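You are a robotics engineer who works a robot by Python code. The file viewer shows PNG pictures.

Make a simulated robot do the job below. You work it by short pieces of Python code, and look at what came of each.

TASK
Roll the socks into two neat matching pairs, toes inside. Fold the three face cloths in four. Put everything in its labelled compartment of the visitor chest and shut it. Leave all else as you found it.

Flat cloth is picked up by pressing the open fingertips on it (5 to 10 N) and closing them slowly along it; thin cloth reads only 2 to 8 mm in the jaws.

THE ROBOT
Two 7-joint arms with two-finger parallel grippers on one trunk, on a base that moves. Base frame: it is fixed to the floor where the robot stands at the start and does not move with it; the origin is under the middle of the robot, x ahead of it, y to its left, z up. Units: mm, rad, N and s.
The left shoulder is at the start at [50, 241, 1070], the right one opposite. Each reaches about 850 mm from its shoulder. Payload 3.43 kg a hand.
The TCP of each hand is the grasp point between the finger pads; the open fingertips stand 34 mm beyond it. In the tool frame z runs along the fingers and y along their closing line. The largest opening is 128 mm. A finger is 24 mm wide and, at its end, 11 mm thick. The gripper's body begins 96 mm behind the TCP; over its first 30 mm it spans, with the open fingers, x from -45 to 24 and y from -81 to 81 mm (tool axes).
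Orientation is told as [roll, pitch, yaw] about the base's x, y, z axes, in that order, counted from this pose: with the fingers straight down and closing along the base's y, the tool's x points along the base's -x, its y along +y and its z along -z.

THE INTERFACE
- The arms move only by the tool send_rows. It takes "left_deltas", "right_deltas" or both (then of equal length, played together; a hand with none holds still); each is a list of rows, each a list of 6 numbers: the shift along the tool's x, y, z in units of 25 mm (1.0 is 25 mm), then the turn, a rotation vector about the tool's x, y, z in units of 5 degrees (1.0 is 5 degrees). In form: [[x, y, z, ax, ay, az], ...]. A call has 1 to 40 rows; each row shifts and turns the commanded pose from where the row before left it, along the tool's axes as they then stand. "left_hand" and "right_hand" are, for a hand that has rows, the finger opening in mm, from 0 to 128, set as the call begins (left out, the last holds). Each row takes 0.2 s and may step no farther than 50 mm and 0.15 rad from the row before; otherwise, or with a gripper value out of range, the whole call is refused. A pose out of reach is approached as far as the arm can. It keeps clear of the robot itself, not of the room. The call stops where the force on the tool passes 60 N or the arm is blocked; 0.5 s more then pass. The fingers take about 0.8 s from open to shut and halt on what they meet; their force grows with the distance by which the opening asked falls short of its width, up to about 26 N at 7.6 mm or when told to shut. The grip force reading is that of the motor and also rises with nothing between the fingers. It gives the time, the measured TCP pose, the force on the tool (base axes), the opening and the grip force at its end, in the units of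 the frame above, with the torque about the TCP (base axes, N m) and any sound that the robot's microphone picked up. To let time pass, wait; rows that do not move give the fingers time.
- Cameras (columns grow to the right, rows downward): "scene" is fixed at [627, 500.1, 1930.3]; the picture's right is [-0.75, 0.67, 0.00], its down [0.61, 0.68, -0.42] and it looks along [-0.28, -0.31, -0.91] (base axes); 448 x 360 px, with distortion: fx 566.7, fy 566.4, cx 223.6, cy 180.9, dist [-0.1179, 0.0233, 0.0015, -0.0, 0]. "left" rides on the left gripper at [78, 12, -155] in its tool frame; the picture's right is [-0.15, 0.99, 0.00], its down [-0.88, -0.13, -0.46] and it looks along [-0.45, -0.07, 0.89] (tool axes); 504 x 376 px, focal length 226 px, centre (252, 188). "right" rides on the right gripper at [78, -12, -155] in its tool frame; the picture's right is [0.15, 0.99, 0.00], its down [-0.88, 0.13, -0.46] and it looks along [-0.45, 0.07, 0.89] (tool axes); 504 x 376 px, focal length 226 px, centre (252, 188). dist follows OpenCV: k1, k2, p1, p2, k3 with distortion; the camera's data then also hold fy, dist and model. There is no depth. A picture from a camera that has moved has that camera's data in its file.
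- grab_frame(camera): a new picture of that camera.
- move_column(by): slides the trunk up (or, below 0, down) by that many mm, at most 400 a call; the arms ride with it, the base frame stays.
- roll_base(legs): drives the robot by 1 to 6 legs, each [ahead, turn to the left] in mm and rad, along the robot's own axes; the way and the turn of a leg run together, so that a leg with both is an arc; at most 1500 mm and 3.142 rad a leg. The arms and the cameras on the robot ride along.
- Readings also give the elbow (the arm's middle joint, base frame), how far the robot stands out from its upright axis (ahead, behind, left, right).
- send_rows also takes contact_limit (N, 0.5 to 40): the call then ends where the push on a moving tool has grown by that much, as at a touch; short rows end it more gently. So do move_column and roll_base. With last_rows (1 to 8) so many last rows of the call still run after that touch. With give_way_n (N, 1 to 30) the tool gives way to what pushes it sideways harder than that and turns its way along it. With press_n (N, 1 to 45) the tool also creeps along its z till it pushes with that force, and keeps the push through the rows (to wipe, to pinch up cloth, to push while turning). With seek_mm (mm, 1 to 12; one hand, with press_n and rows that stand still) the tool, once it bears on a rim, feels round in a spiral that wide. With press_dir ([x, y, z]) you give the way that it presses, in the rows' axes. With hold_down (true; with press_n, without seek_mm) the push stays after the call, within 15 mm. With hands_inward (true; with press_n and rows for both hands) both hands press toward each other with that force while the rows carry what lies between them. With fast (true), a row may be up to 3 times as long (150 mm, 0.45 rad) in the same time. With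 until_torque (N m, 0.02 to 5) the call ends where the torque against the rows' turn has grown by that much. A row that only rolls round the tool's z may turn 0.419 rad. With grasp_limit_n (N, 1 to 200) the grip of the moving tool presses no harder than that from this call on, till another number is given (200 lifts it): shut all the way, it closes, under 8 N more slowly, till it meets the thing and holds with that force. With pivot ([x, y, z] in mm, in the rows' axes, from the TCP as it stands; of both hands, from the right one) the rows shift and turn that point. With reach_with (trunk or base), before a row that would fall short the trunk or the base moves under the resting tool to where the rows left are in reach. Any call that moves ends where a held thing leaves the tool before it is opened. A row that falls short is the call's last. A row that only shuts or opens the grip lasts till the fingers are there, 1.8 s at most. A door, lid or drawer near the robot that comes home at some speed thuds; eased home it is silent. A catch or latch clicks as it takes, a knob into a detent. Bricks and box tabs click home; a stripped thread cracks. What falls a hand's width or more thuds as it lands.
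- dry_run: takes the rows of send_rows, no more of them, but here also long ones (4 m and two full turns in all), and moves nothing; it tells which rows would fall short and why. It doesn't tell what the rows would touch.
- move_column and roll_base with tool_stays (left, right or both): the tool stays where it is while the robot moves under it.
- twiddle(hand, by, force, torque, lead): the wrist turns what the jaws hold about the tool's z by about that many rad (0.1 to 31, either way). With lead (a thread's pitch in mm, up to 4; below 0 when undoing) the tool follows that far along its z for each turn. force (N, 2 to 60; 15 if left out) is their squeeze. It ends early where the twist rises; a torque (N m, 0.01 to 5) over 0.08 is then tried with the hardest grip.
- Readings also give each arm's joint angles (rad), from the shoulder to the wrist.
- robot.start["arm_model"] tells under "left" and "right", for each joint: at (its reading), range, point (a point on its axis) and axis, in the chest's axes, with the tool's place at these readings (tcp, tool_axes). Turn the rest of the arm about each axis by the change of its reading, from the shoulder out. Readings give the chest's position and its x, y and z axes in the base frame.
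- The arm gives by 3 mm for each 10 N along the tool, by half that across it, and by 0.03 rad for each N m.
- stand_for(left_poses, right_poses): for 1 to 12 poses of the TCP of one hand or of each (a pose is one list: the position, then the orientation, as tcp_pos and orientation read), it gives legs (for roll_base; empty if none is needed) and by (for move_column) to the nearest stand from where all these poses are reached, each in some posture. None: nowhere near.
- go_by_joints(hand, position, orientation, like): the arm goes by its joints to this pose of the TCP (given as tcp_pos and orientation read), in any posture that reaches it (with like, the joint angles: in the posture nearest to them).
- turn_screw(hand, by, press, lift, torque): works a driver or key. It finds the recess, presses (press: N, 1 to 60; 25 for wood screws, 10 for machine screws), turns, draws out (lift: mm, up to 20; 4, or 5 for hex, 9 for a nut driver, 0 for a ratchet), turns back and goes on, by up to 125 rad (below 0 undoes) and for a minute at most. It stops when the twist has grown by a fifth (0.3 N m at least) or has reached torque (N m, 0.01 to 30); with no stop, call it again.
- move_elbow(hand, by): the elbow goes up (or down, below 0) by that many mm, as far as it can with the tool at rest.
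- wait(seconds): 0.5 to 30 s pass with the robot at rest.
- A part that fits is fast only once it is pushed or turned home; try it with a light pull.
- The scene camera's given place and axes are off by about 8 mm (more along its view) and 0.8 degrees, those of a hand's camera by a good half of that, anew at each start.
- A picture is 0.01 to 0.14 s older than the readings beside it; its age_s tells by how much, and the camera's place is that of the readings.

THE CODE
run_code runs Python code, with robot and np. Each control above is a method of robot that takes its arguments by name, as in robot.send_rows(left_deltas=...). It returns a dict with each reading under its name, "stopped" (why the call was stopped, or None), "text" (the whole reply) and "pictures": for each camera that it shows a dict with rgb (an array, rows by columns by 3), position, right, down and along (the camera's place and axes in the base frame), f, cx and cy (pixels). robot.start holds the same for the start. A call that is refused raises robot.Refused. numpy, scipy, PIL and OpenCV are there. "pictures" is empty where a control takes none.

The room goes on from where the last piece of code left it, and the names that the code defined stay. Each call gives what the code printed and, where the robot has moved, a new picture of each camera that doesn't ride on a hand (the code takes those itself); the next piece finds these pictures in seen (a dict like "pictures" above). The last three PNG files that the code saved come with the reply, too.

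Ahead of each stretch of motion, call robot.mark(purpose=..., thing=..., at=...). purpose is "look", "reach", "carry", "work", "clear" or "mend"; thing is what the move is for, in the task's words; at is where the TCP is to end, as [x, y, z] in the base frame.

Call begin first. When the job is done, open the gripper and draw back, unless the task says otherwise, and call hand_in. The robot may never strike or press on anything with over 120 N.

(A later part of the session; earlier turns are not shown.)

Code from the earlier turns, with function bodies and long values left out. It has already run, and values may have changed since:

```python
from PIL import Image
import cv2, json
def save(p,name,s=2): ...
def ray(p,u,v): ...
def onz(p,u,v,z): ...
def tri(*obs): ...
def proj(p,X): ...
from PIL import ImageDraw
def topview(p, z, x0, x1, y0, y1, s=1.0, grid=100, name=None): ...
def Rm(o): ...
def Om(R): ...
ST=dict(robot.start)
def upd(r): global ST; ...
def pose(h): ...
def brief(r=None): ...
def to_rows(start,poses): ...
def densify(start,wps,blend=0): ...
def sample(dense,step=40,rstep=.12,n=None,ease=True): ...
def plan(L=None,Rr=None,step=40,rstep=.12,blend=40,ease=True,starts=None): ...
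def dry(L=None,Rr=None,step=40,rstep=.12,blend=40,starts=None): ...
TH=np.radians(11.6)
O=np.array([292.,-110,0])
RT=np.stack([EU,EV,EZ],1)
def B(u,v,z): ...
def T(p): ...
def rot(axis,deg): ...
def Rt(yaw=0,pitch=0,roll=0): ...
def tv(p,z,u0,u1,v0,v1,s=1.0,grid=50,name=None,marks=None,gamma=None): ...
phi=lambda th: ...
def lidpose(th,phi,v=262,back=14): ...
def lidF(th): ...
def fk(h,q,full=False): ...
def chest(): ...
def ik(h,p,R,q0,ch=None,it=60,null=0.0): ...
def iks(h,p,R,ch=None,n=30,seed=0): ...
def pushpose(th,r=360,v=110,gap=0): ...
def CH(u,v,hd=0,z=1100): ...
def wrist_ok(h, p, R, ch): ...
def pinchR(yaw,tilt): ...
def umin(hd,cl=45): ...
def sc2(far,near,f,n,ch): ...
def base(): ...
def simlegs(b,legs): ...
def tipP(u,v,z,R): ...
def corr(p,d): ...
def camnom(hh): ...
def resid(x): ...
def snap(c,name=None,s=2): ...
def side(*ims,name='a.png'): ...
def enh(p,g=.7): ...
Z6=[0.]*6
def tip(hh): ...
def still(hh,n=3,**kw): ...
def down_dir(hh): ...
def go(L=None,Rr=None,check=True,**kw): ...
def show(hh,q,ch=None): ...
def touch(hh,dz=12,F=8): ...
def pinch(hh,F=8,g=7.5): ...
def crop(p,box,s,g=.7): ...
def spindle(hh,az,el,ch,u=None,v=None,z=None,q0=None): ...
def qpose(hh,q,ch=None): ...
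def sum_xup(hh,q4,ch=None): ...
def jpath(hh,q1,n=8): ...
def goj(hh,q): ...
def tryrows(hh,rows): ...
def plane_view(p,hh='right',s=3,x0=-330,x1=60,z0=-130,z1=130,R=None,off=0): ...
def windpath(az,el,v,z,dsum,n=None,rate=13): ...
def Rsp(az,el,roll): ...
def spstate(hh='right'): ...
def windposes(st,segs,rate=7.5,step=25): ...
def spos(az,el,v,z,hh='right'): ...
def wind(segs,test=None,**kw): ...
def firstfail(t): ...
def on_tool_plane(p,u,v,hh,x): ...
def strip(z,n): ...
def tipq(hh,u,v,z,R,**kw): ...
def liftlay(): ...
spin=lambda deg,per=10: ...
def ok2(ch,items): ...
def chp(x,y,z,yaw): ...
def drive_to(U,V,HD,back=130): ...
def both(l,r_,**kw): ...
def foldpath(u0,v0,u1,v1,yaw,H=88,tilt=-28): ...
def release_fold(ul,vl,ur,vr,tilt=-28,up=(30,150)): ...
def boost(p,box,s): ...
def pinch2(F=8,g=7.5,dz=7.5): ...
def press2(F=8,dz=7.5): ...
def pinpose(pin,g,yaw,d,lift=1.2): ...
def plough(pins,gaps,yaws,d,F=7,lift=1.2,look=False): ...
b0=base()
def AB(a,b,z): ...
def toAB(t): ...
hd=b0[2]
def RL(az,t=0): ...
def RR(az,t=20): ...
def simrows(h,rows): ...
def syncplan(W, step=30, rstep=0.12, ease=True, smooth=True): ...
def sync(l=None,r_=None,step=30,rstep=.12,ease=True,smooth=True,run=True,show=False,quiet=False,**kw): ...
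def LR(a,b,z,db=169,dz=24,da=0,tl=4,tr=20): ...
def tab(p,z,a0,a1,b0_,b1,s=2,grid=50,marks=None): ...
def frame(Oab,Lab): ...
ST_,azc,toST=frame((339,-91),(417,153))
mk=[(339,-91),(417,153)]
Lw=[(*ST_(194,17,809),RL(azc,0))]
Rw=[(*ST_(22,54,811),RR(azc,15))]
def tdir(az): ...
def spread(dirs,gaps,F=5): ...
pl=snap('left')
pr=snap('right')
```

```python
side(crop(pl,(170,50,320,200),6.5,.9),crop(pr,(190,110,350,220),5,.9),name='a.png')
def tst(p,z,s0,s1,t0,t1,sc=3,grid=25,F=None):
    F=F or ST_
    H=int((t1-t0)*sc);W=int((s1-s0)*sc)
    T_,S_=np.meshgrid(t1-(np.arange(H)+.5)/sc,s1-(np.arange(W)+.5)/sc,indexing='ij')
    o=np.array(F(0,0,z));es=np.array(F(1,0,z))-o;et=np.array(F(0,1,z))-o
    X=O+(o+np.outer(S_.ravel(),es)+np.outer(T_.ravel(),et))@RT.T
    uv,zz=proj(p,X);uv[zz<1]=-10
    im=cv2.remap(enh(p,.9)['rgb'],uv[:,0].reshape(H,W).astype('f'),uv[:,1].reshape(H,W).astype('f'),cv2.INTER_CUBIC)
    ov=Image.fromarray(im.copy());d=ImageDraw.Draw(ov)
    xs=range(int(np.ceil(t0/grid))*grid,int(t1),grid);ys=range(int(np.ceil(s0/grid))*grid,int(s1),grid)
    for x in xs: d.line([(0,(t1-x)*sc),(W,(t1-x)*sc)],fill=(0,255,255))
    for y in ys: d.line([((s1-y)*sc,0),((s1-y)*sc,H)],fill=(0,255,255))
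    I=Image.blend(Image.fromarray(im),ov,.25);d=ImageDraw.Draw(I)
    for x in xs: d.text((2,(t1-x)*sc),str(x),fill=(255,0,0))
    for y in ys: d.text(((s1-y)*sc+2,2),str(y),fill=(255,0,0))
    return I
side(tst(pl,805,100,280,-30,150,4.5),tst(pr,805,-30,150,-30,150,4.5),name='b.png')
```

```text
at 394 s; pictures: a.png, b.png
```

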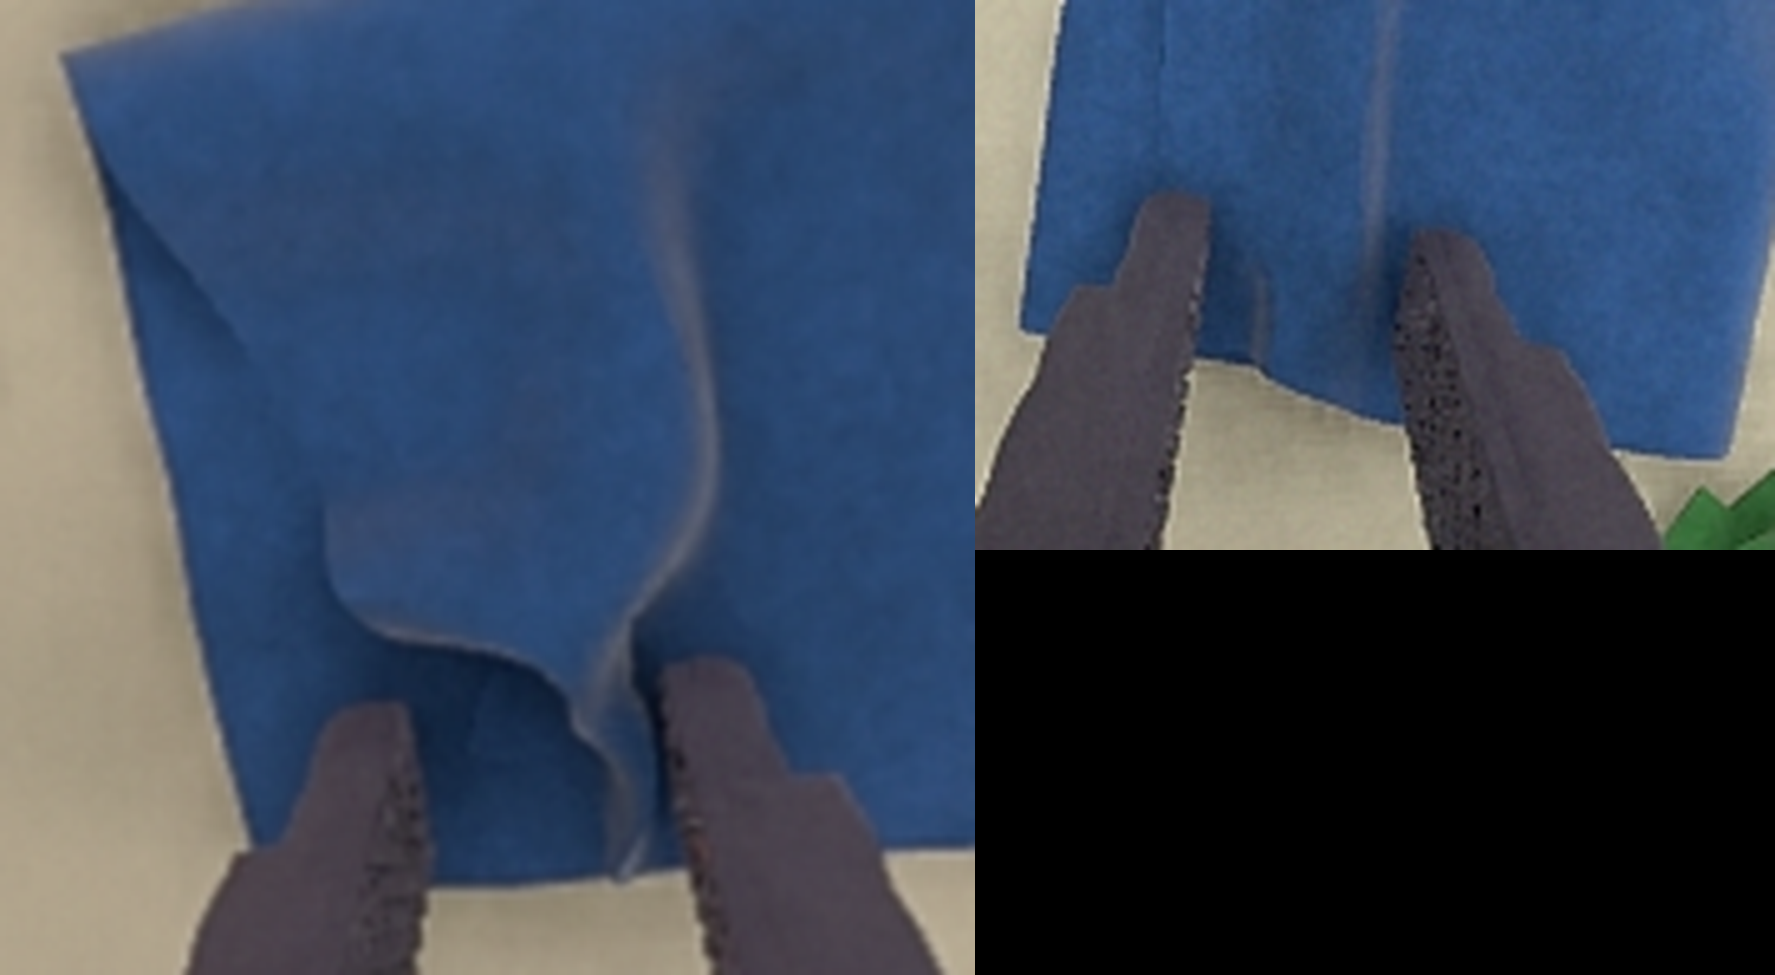

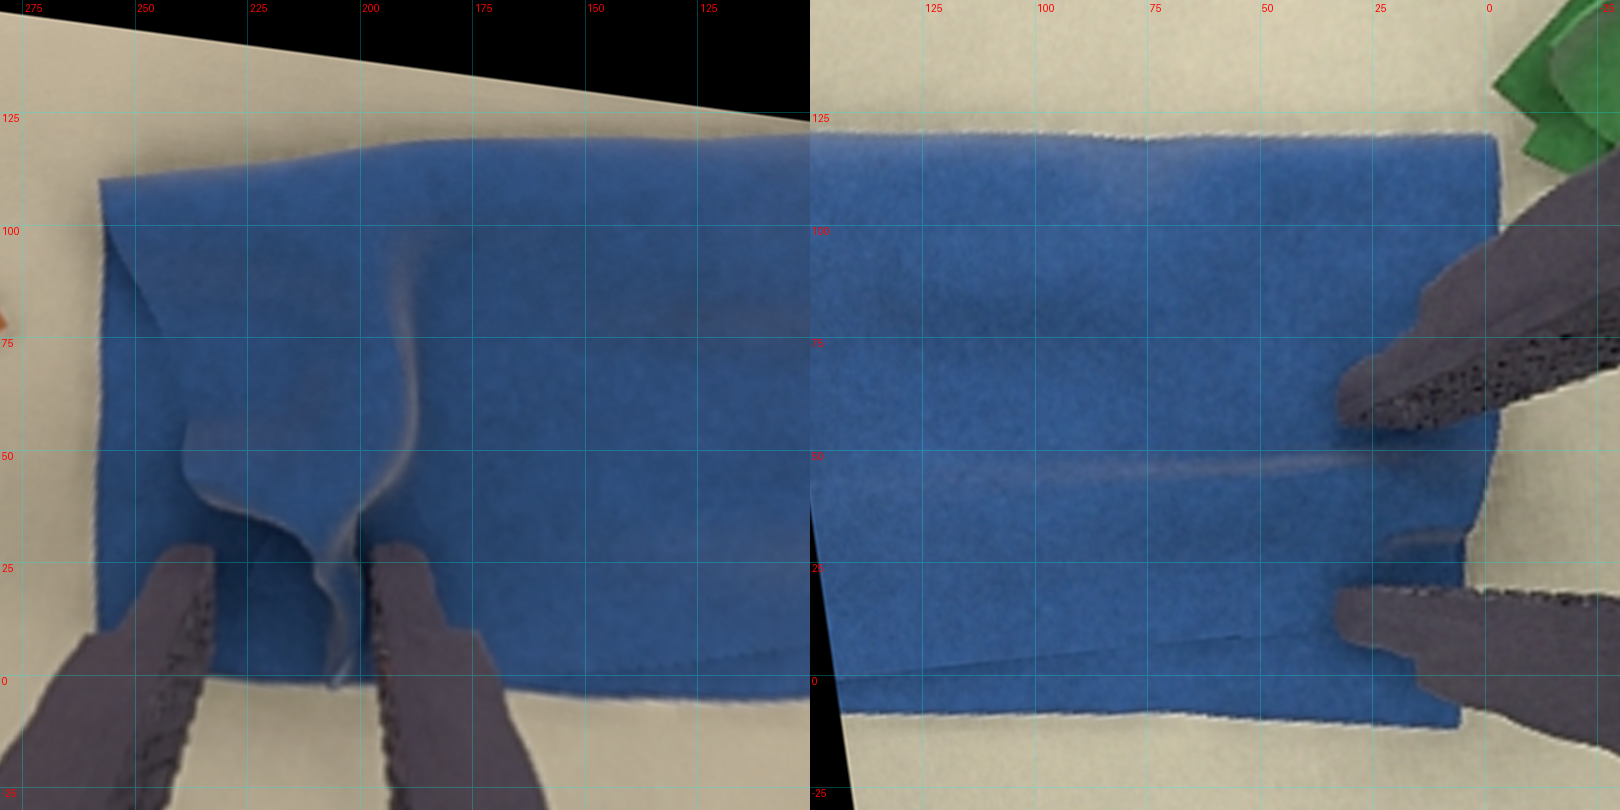

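```python
robot.mark(purpose='work',thing='blue face cloth',at=[float(x) for x in tipP(*ST_(262,17,805.5),RL(azc,0))[0]])
pL,RL_=pose('left');pR,RR_=pose('right')
dl=RL_.T@(tdir(azc)*30)/25;dr=RR_.T@(tdir(azc+90)*7)/25
r=upd(robot.send_rows(left_deltas=[[*map(float,dl/4),0,0,0]]*4,right_deltas=[[*map(float,dr/2),0,0,0]]*2+[Z6]*2,right_hand=48))
print([(toST(tip(h)).round(1),ST[h+'_finger_gap'],ST[h+'_contact_force']) for h in('left','right')])
pl=snap('left');pr=snap('right')
side(tst(pl,805,100,290,-30,150,4.5),tst(pr,805,-30,150,-30,150,4.5),name='b.png')
```

```text
[(array([242. ,  17.3, 805.6]), 34.2, [-0.8, -1.8, 1.8]), (array([ 21. ,  32.6, 805.9]), 47.7, [1.6, -0.5, 3.6])]
at 395 s; pictures: scene, b.png
```

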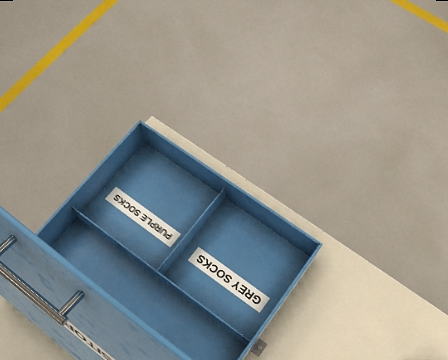

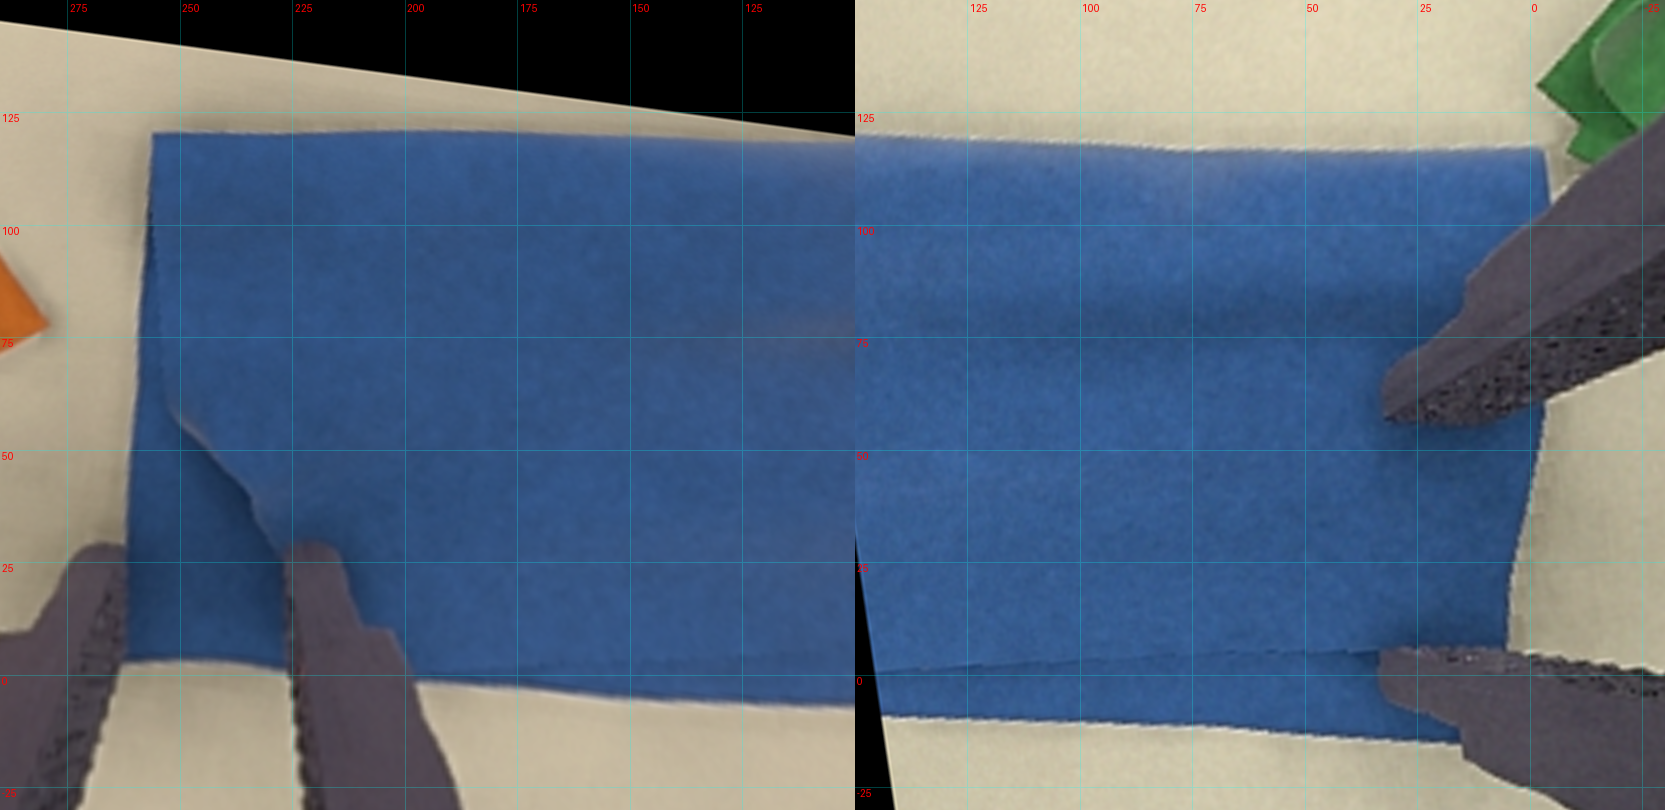

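```python
Rm2=Rt(azc-90)
Lw=[(*ST_(246,17,835),RL(azc+3,0)),(*ST_(280,25,890),Rt(-175,0)),(*ST_(295,30,915),pinchR(-130,32))]
Rw=[(*ST_(24,34,832),RR(azc+3,14)),(*ST_(75,48,850),Rt(-85)),(*ST_(131,56,835),Rm2)]
sync(Lw,Rw,step=30,rstep=.14,run=False,show=True)
```

```text
[[ 256. 1588.  821.  133. 1403.  821.  222.]
 [ 259. 1592.  842.  137. 1405.  835.  223.]
 [ 263. 1596.  855.  143. 1409.  840.  222.]
 [ 269. 1600.  867.  151. 1415.  845.  221.]
 [ 275. 1605.  876.  160. 1422.  848.  218.]
 [ 280. 1609.  883.  168. 1428.  849.  215.]
 [ 284. 1612.  889.  176. 1435.  850.  211.]
 [ 287. 1614.  894.  182. 1440.  850.  207.]
 [ 289. 1615.  899.  189. 1446.  849.  203.]
 [ 292. 1617.  904.  195. 1451.  848.  200.]
 [ 294. 1618.  908.  200. 1457.  847.  197.]
 [ 295. 1620.  911.  206. 1462.  844.  193.]
 [ 297. 1620.  914.  211. 1467.  841.  190.]
 [ 297. 1621.  915.  216. 1473.  837.  186.]
 [ 298. 1621.  915.  218. 1475.  835.  184.]]
every row is in reach
at 395 s; pictures: scene
```

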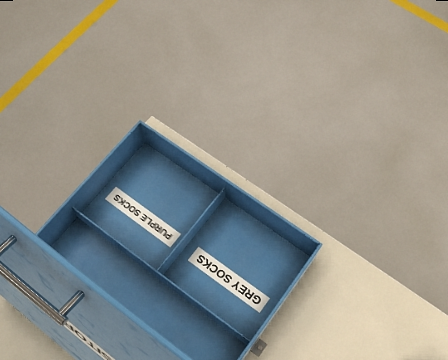

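```python
robot.mark(purpose='reach',thing='blue face cloth',at=[float(x) for x in tipP(*ST_(131,56,803),Rm2)[0]])
r=sync(Lw,Rw,step=30,rstep=.14,right_hand=52)
pl=snap('left');pr=snap('right')
side(crop(pl,(100,0,420,260),2.6),crop(pr,(40,0,480,260),2.4),name='a.png')
side(tst(pr,805,-30,290,-40,160,4.5),name='b.png')
```

```text
t 398.7 stopped None ('left', array([ 297.9, 1620.7,  914.7]), [0.0, -1.0, 1.5], 33.9) ('right', array([ 217.2, 1475.6,  833.4]), [0.0, -0.2, 1.2], 51.6)
at 399 s; pictures: scene, a.png, b.png
```

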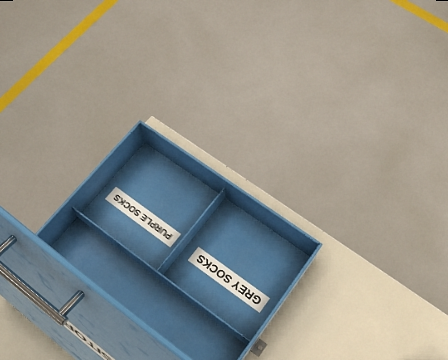

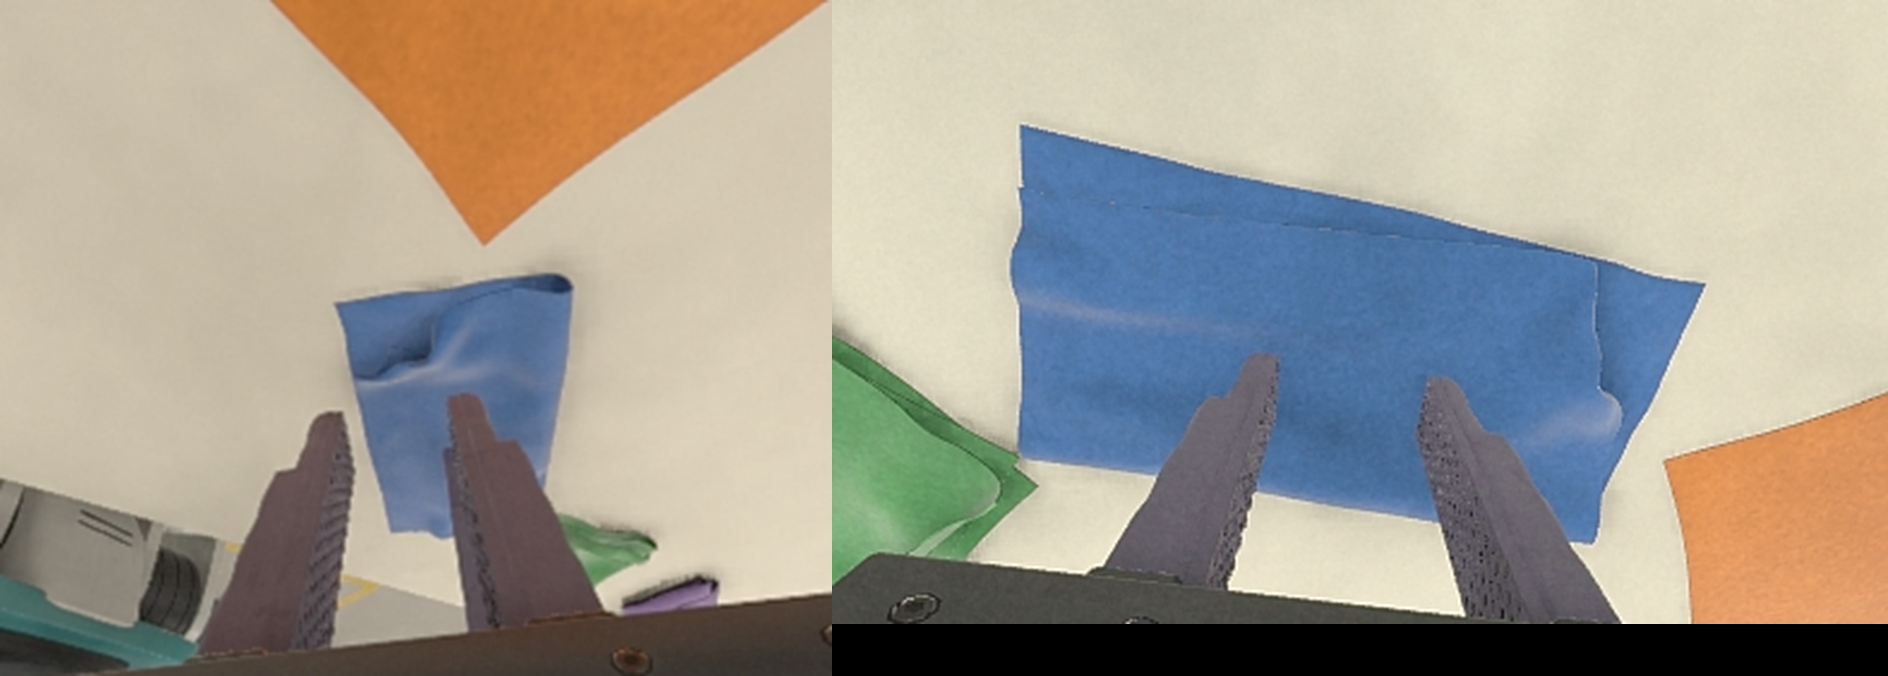

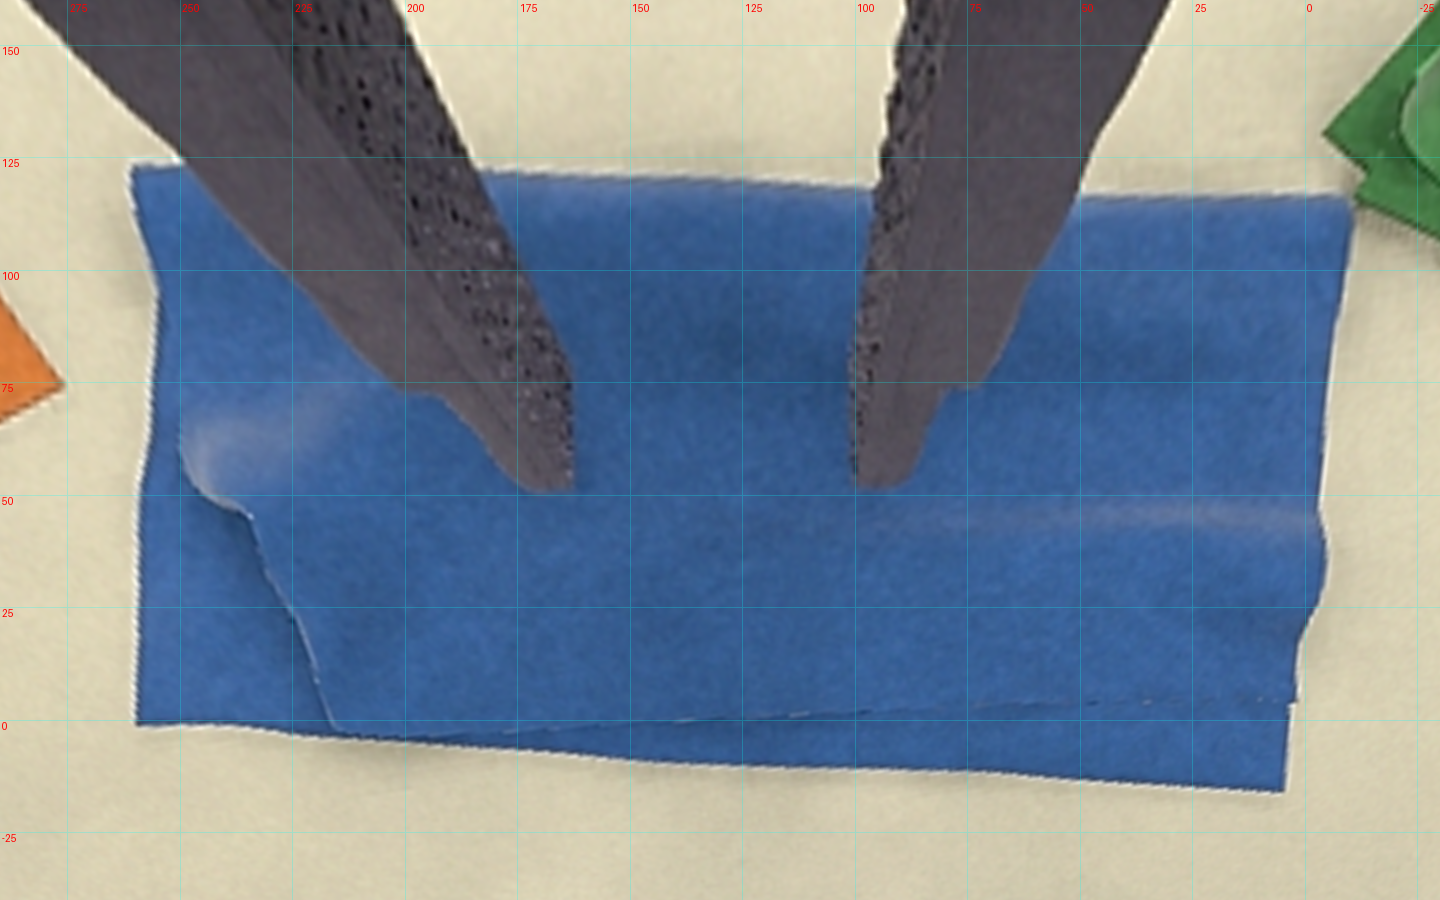

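```python
ST0=ST_
o_=toAB(ST0(0,-8,0))[:2];l_=toAB(ST0(256,4,0))[:2]
ST_,azc,toST=frame(o_,l_);print(azc)
c_=toST(np.array(ST0(128.5,55,0)));print(c_)
Rm2=Rt(azc-90)
sync(None,[(*ST_(c_[0],c_[1],813),Rm2)],step=14,quiet=True)
touch('right')
pinch('right')
robot.mark(purpose='work',thing='blue face cloth',at=[float(x) for x in tipP(*ST_(165,c_[1],940),Rm2)[0]])
r=sync([(*ST_(330,30,915),pinchR(-130,34))],[(*ST_(c_[0]+3,c_[1],850),Rm2),(*ST_(160,c_[1],945),Rm2)],step=22,left_hand=100,right_hand=0,grasp_limit_n=200)
pl=snap('left');pr=snap('right')
side(crop(pl,(140,20,380,240),3.6),crop(pr,(140,40,400,240),3.6),name='a.png')
```

```text
49.62270926212071
[131.31  56.91   0.  ]
touch right [ 215.8  1474.48  802.3 ] [-1.4, 0.0, 8.4]
pinch right [ 216.06 1474.79  802.2 ] [-0.6, 0.3, 8.3] gap 11.4 5.4 None
Traceback (most recent call last):
  File "code135", line 10, in <module>
    r=sync([(*ST_(330,30,915),pinchR(-130,34))],[(*ST_(c_[0]+3,c_[1],850),Rm2),(*ST_(160,c_[1],945),Rm2)],step=22,left_hand=100,right_hand=0,grasp_limit_n=200)
  File "code121", line 21, in sync
    W={h:w for h,w in(('left',l),('right',r_)) if w};a=syncplan(W,step,rstep,ease,smooth)
                                                       ~~~~~~~~^^^^^^^^^^^^^^^^^^^^^^^^^^
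  File "code121", line 16, in syncplan
    P_=PchipInterpolator(kn,PP[h])(ss) if smooth and K>1 else np.stack([np.interp(ss,kn,PP[h][:,i]) for i in range(3)],1)
                                                                        ~~~~~~~~~^^^^^^^^^^^^^^^^^^
ValueError: fp and xp are not of the same length.
at 405 s; pictures: scene
```

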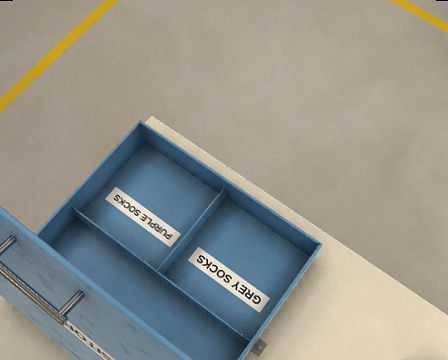

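```python
r=still('right',1,right_hand=0,grasp_limit_n=200);print(ST['right_finger_gap'],ST['right_gripper_force'])
Rq=pinchR(-130,34)
r=sync([(*ST_(310,30,915),Rq),(*ST_(330,30,915),Rq)],[(*ST_(c_[0]+3,c_[1],850),Rm2),(*ST_(160,c_[1],945),Rm2)],step=22,left_hand=100)
pl=snap('left');pr=snap('right')
side(crop(pl,(140,20,380,240),3.6),crop(pr,(140,40,400,240),3.6),name='a.png')
```

```text
4.8 16.1
t 407.9 stopped None ('left', array([ 324.2, 1642.1,  915.4]), [-0.9, -1.2, 1.1], 99.6) ('right', array([ 234.1, 1495.3,  941. ]), [0.7, 0.6, -0.5], 3.3)
at 408 s; pictures: scene, a.png
```

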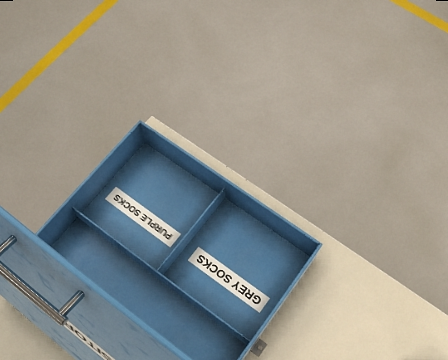

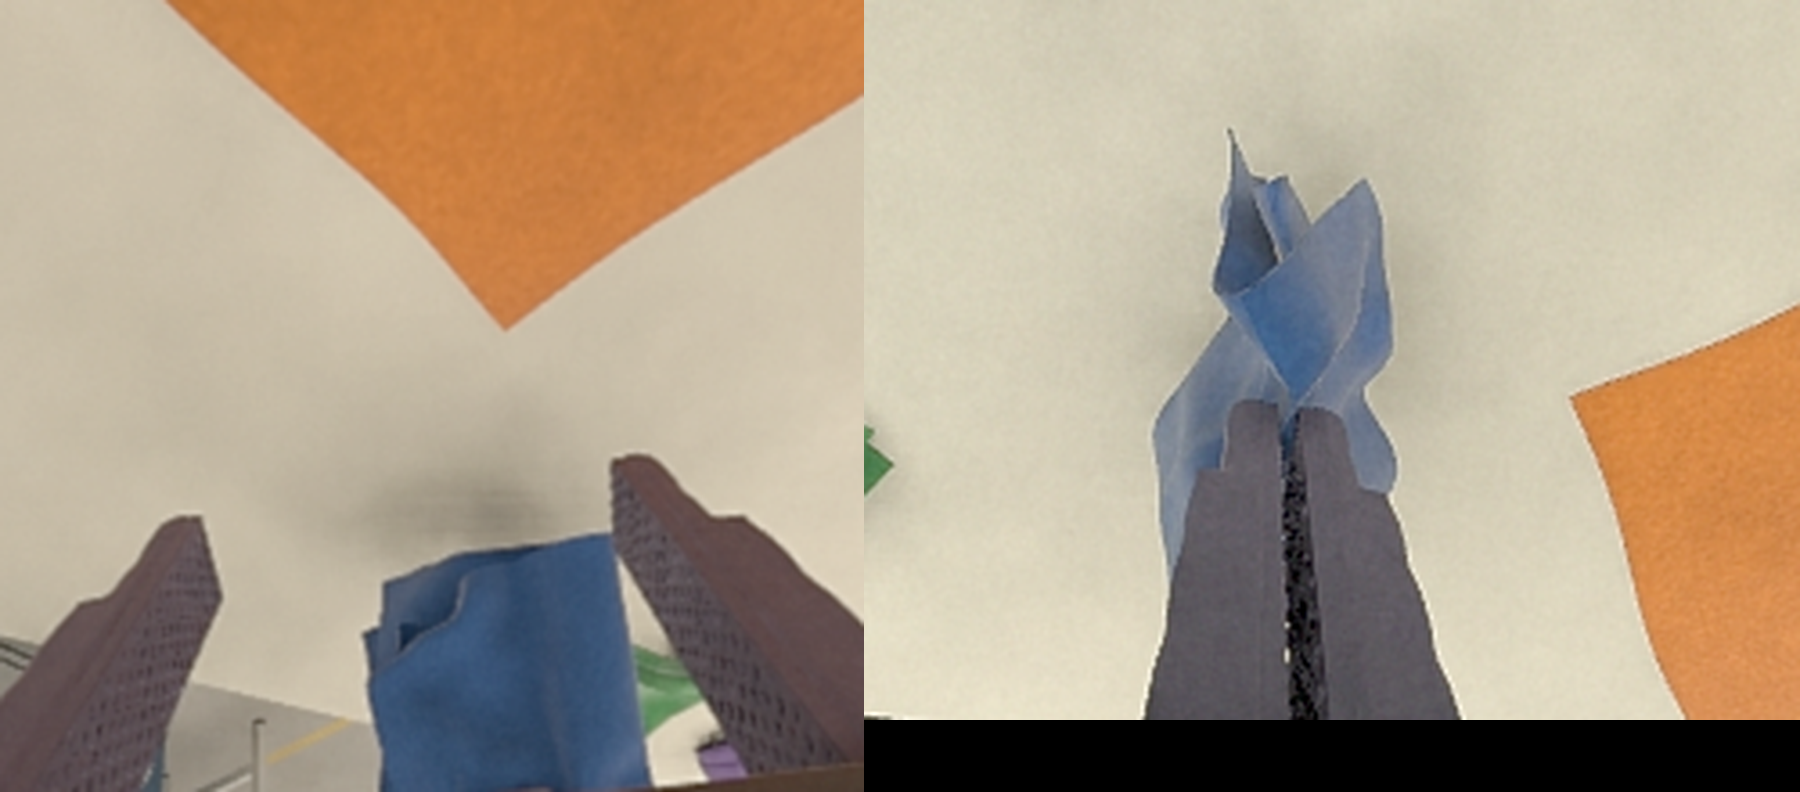

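```python
pl=snap('left');pr=snap('right')
side(crop(pl,(230,155,330,250),9,.7).rotate(180),crop(pr,(205,65,305,165),9,.9),name='a.png')
```

```text
at 409 s; pictures: a.png
```

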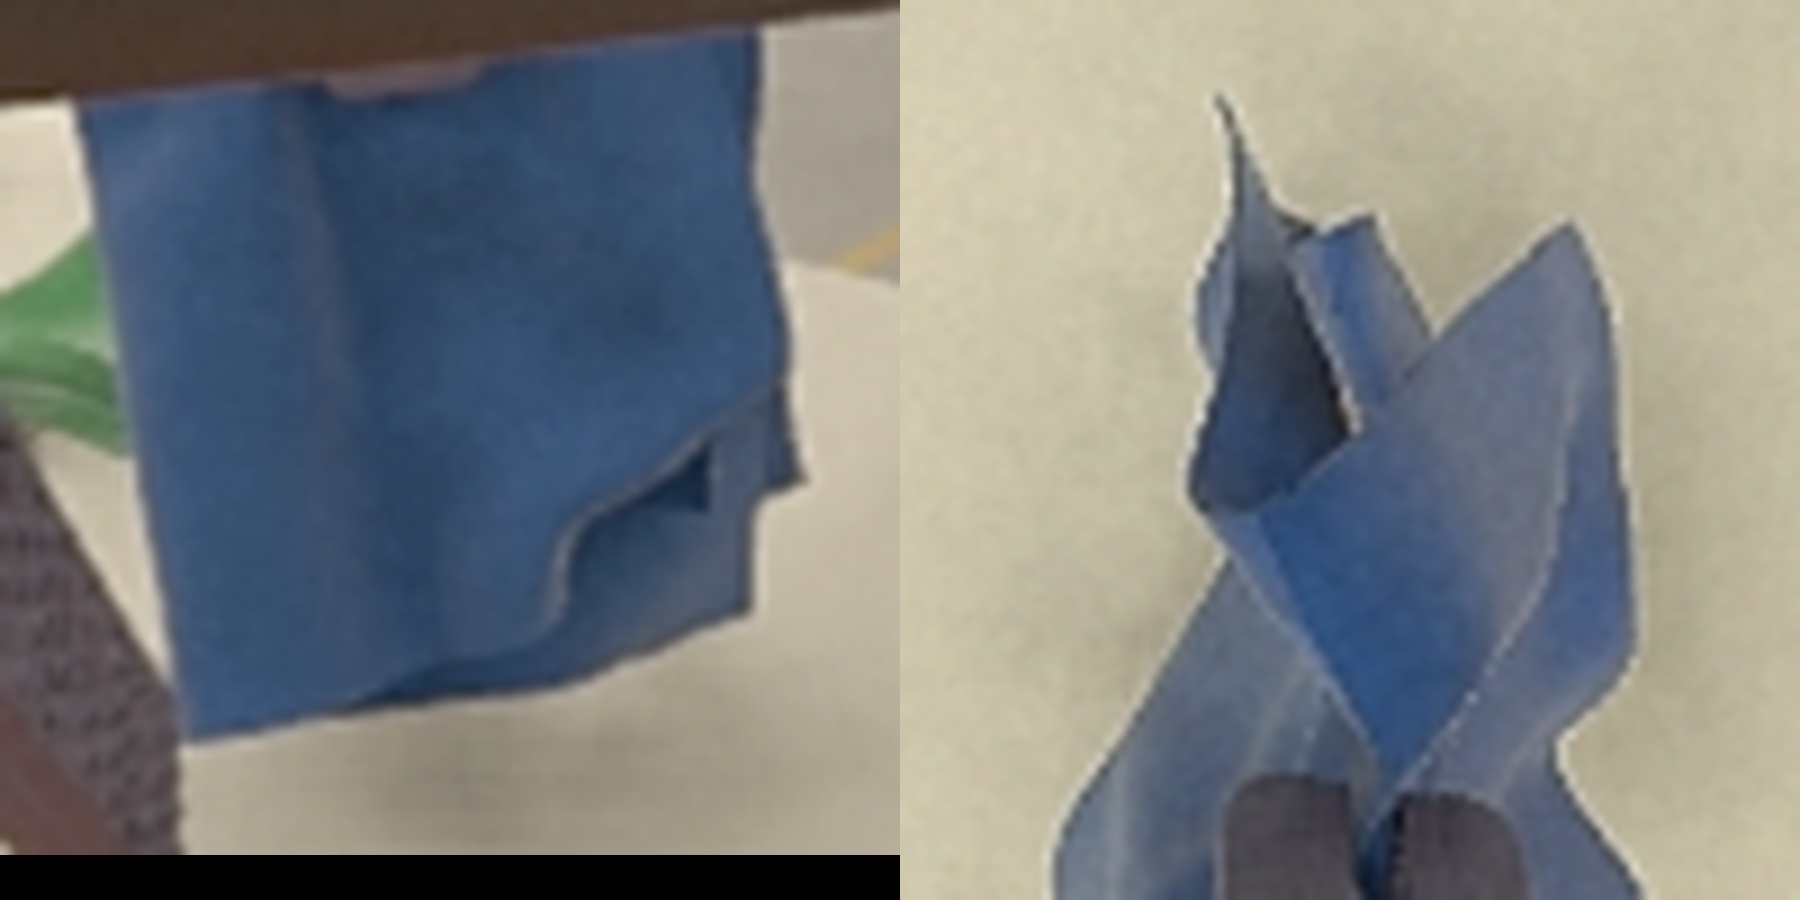

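```python
for nm,l,r_ in [('ear',(243.3,206.7),(279.4,89.7)),('inner corner',(246.7,182.2),(257.2,89.1)),('right half',(240.8,196.4),(240.6,75.3)),('tip?',(251.3,193.3),(251,91.7)),('tip2?',(251.3,193.3),(257.2,89.1)),('inner2',(246.7,182.2),(251,91.7))]:
    x,e=tri((pl,*l),(pr,*r_));print(nm,toST(T(x)).round(1),e)
print(toST(tip('right')),toST(T(pr['position'])),toST(T(pl['position'])))
for px in [(239,121.5),(264.5,101.7),(250,119.5),(286.5,135),(260.5,152)]:
    print(px,[toST(T(onz(pr,*px,z))).round() for z in (940,920,900,880)])
```

```text
ear [173.8  -2.3 881.7] [1.5, 1.5]
inner corner [152.7   4.2 824.8] [2.0, 2.0]
right half [131.7  -9.7 841.2] [0.8, 0.8]
tip? [145.4   8.4 844.4] [3.7, 3.7]
tip2? [151.9   6.6 847.6] [5.8, 5.8]
inner2 [145.8   6.  821.1] [0.5, 0.5]
[159.67  57.16 941.  ] [ 147.49  -16.34 1128.32] [ 502.21   37.62 1031.69]
(239, 121.5) [array([140.,  21., 940.]), array([139.,  25., 920.]), array([138.,  29., 900.]), array([137.,  33., 880.])]
(264.5, 101.7) [array([158.,   3., 940.]), array([159.,   5., 920.]), array([160.,   8., 900.]), array([161.,  10., 880.])]
(250, 119.5) [array([148.,  18., 940.]), array([148.,  22., 920.]), array([149.,  26., 900.]), array([149.,  29., 880.])]
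(286.5, 135) [array([180.,  27., 940.]), array([184.,  31., 920.]), array([187.,  36., 900.]), array([191.,  40., 880.])]
(260.5, 152) [array([161.,  44., 940.]), array([162.,  51., 920.]), array([164.,  57., 900.]), array([165.,  63., 880.])]
at 409 s; pictures: none, as the robot has not moved
```

```python
def lean(R,az,t): return rot([-np.sin(np.radians(az)+TH),np.cos(np.radians(az)+TH),0],-t)@R   # fingers lean to point toward az
Rw=[(*ST_(143,57,921),lean(Rm2,azc,6)),(*ST_(85,57,866),lean(Rm2,azc,26)),(*ST_(30,57,818),lean(Rm2,azc,42))]
robot.mark(purpose='work',thing='blue face cloth',at=[float(x) for x in tipP(*Rw[-1])[0]])
r=sync(None,Rw,step=18,rstep=.1)
pl=snap('left');pr=snap('right')
side(crop(pl,(200,120,360,250),5).rotate(180),crop(pr,(140,20,440,240),3.4),name='a.png')
```

```text
t 411.6 stopped None ('right', array([ 150.6, 1396.7,  817.4]), [0.4, 1.8, 0.7], 3.3)
at 412 s; pictures: scene, a.png
```

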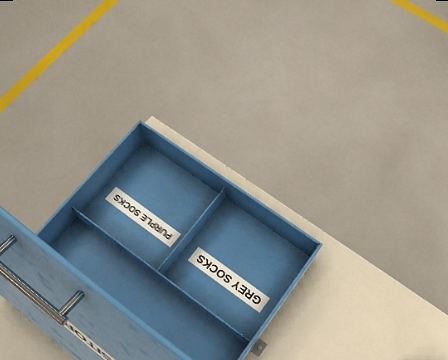

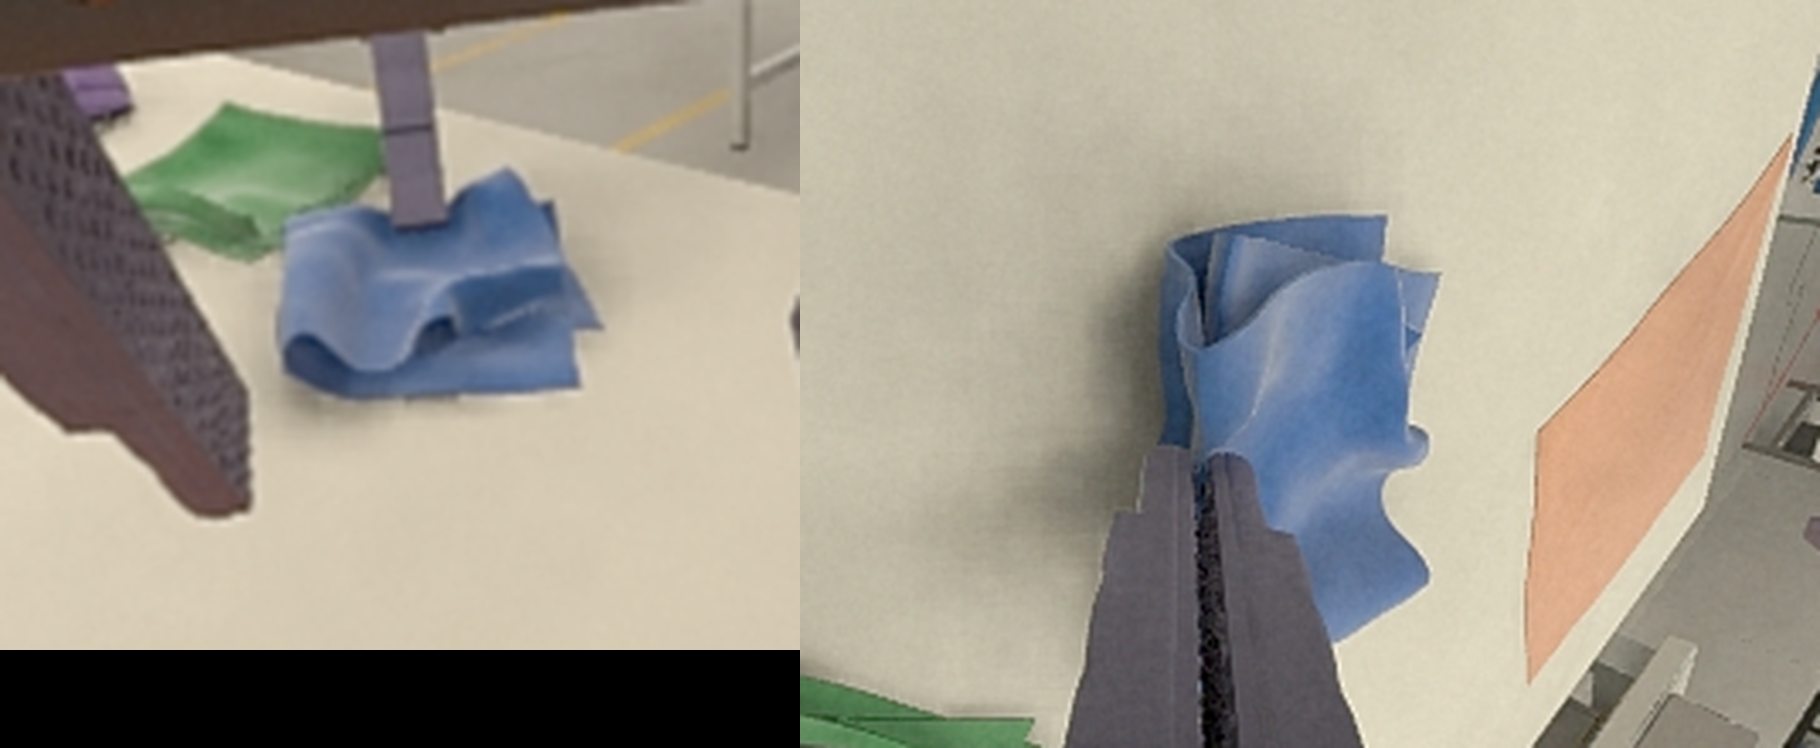

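```python
robot.mark(purpose='clear',thing='blue face cloth',at=[float(x) for x in tipP(*ST_(20,50,900),Rm2)[0]])
r=still('right',1,right_hand=22)
Rw=[(*ST_(2,57,842),lean(Rm2,azc,40)),(*ST_(5,55,880),lean(Rm2,azc,22)),(*ST_(40,62,895),lean(Rm2,azc,4))]
r=sync(None,Rw,step=25,rstep=.13,right_hand=60)
pl=snap('left');pr=snap('right')
side(crop(pl,(200,120,360,250),5).rotate(180),crop(pr,(140,20,440,240),3.4),name='a.png')
side(tst(pr,808,-60,200,-40,160,4),name='b.png')
```

```text
t 414.4 stopped None ('right', array([ 160. , 1400.5,  895.1]), [1.2, -1.6, -0.2], 60.3)
at 414 s; pictures: scene, a.png, b.png
```

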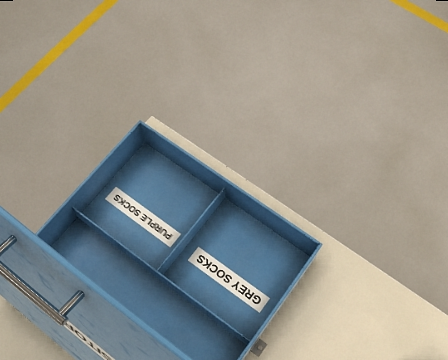

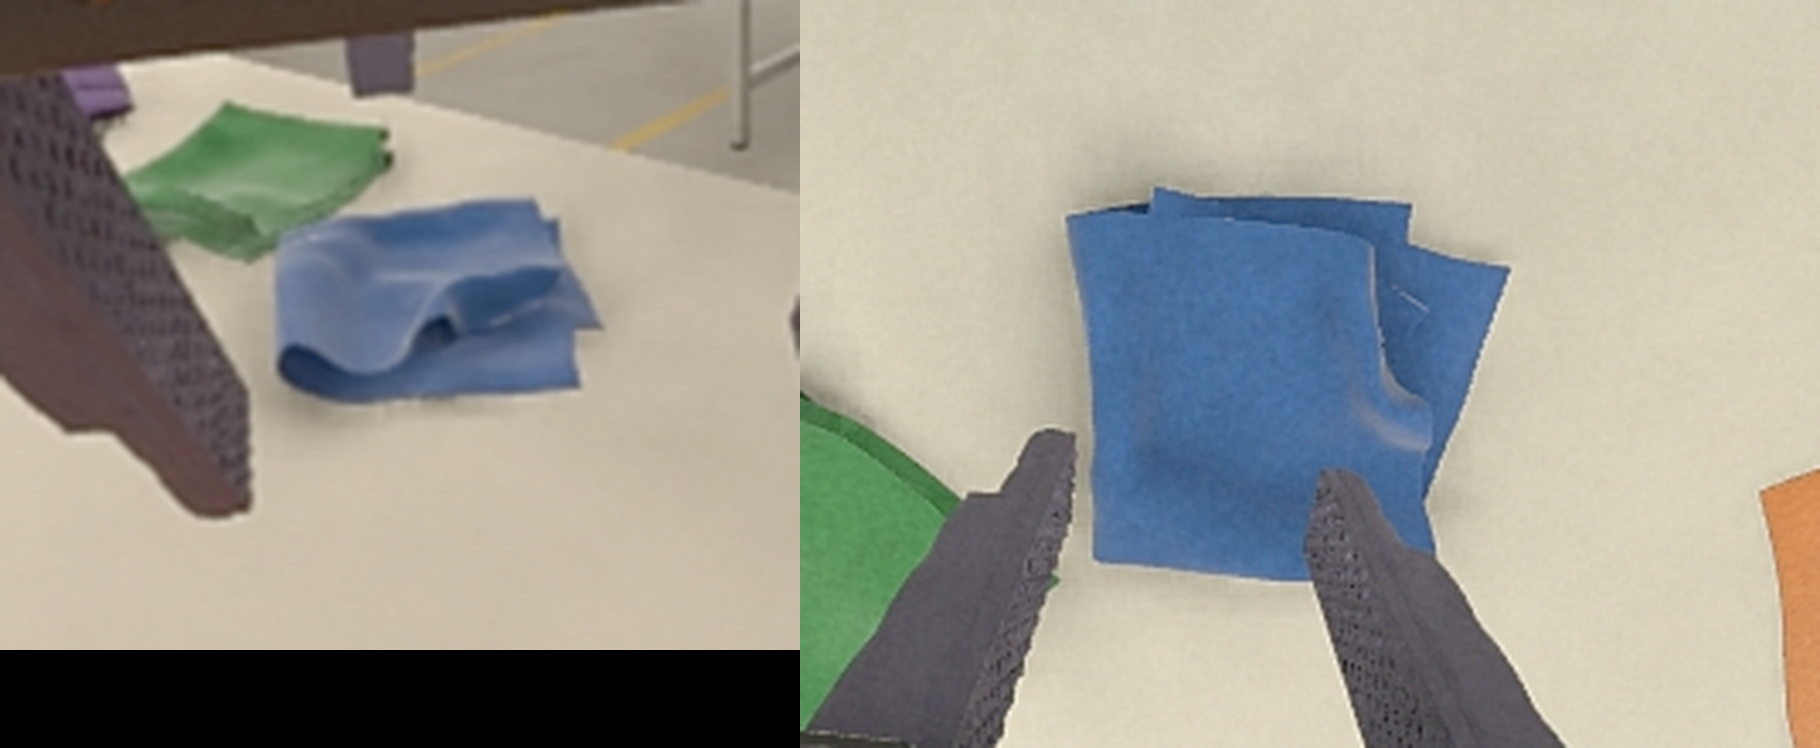

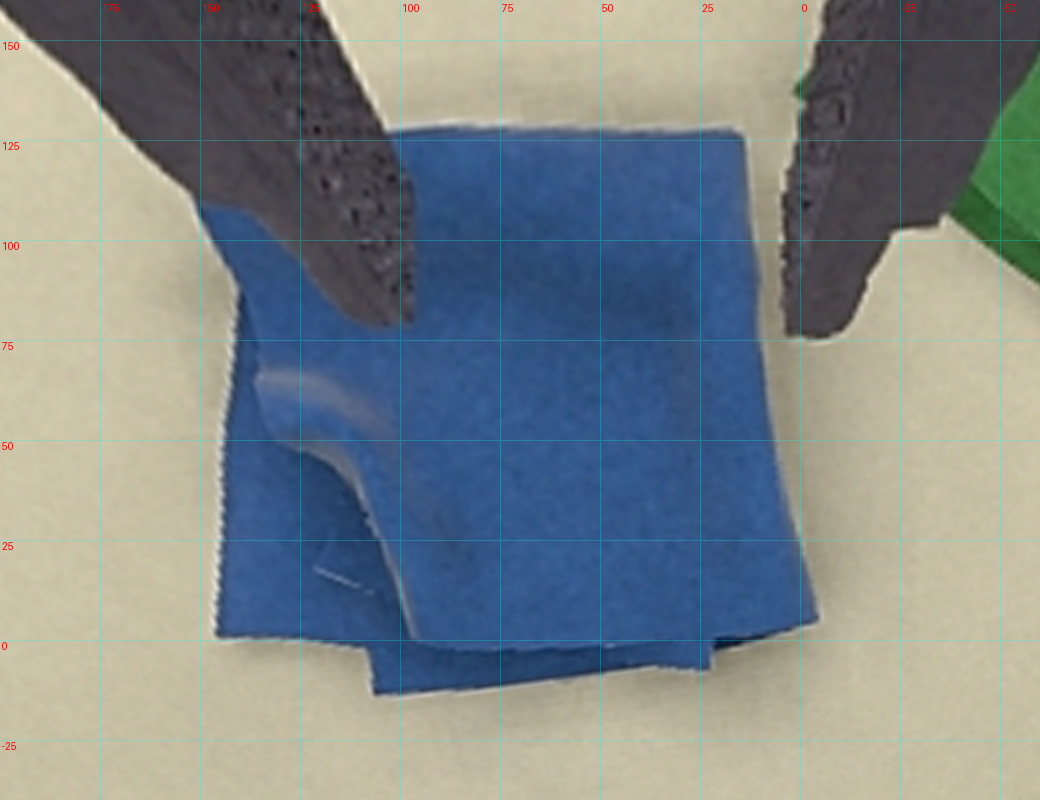

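```python
STb,azb,toSTb=ST_,azc,toST
blue_c=[np.array(STb(*q,805)).round() for q in[(145,0),(148,125),(12,127),(-3,5)]];print(blue_c)
b0_blue=b0.copy()
robot.mark(purpose='reach',thing='orange face cloth',at=[float(x) for x in B(380,1790,850)])
r=upd(robot.roll_base(legs=[[0,float(np.radians(19))]]));brief(r)
print(base(),tip('left'),tip('right'))
pl=snap('left');pr=snap('right')
side(tv(pl,801,0,700,1300,1900,1.3,50),tv(pr,801,0,700,1300,1900,1.3,50),name='b.png')
```

```text
[array([ 181., 1521.,  805.]), array([ 278., 1442.,  805.]), array([ 192., 1338.,  805.]), array([  89., 1405.,  805.])]
t 416.2 stopped None
  left [207.9, 1740.7, 943.1] [0.003, -0.597, -1.728] F [-0.5, -1.2, 2.2] gap 99.6 g 0.1
  right [188.7, 1428.4, 928.8] [0.07, 0.005, -0.169] F [-0.7, 1.5, 1.2] gap 60.3 g 0.1
[-197.41 1604.47   -0.72] [ 283.12 1811.88  914.98] [ 208.85 1530.03  894.88]
at 416 s; pictures: scene, b.png
```

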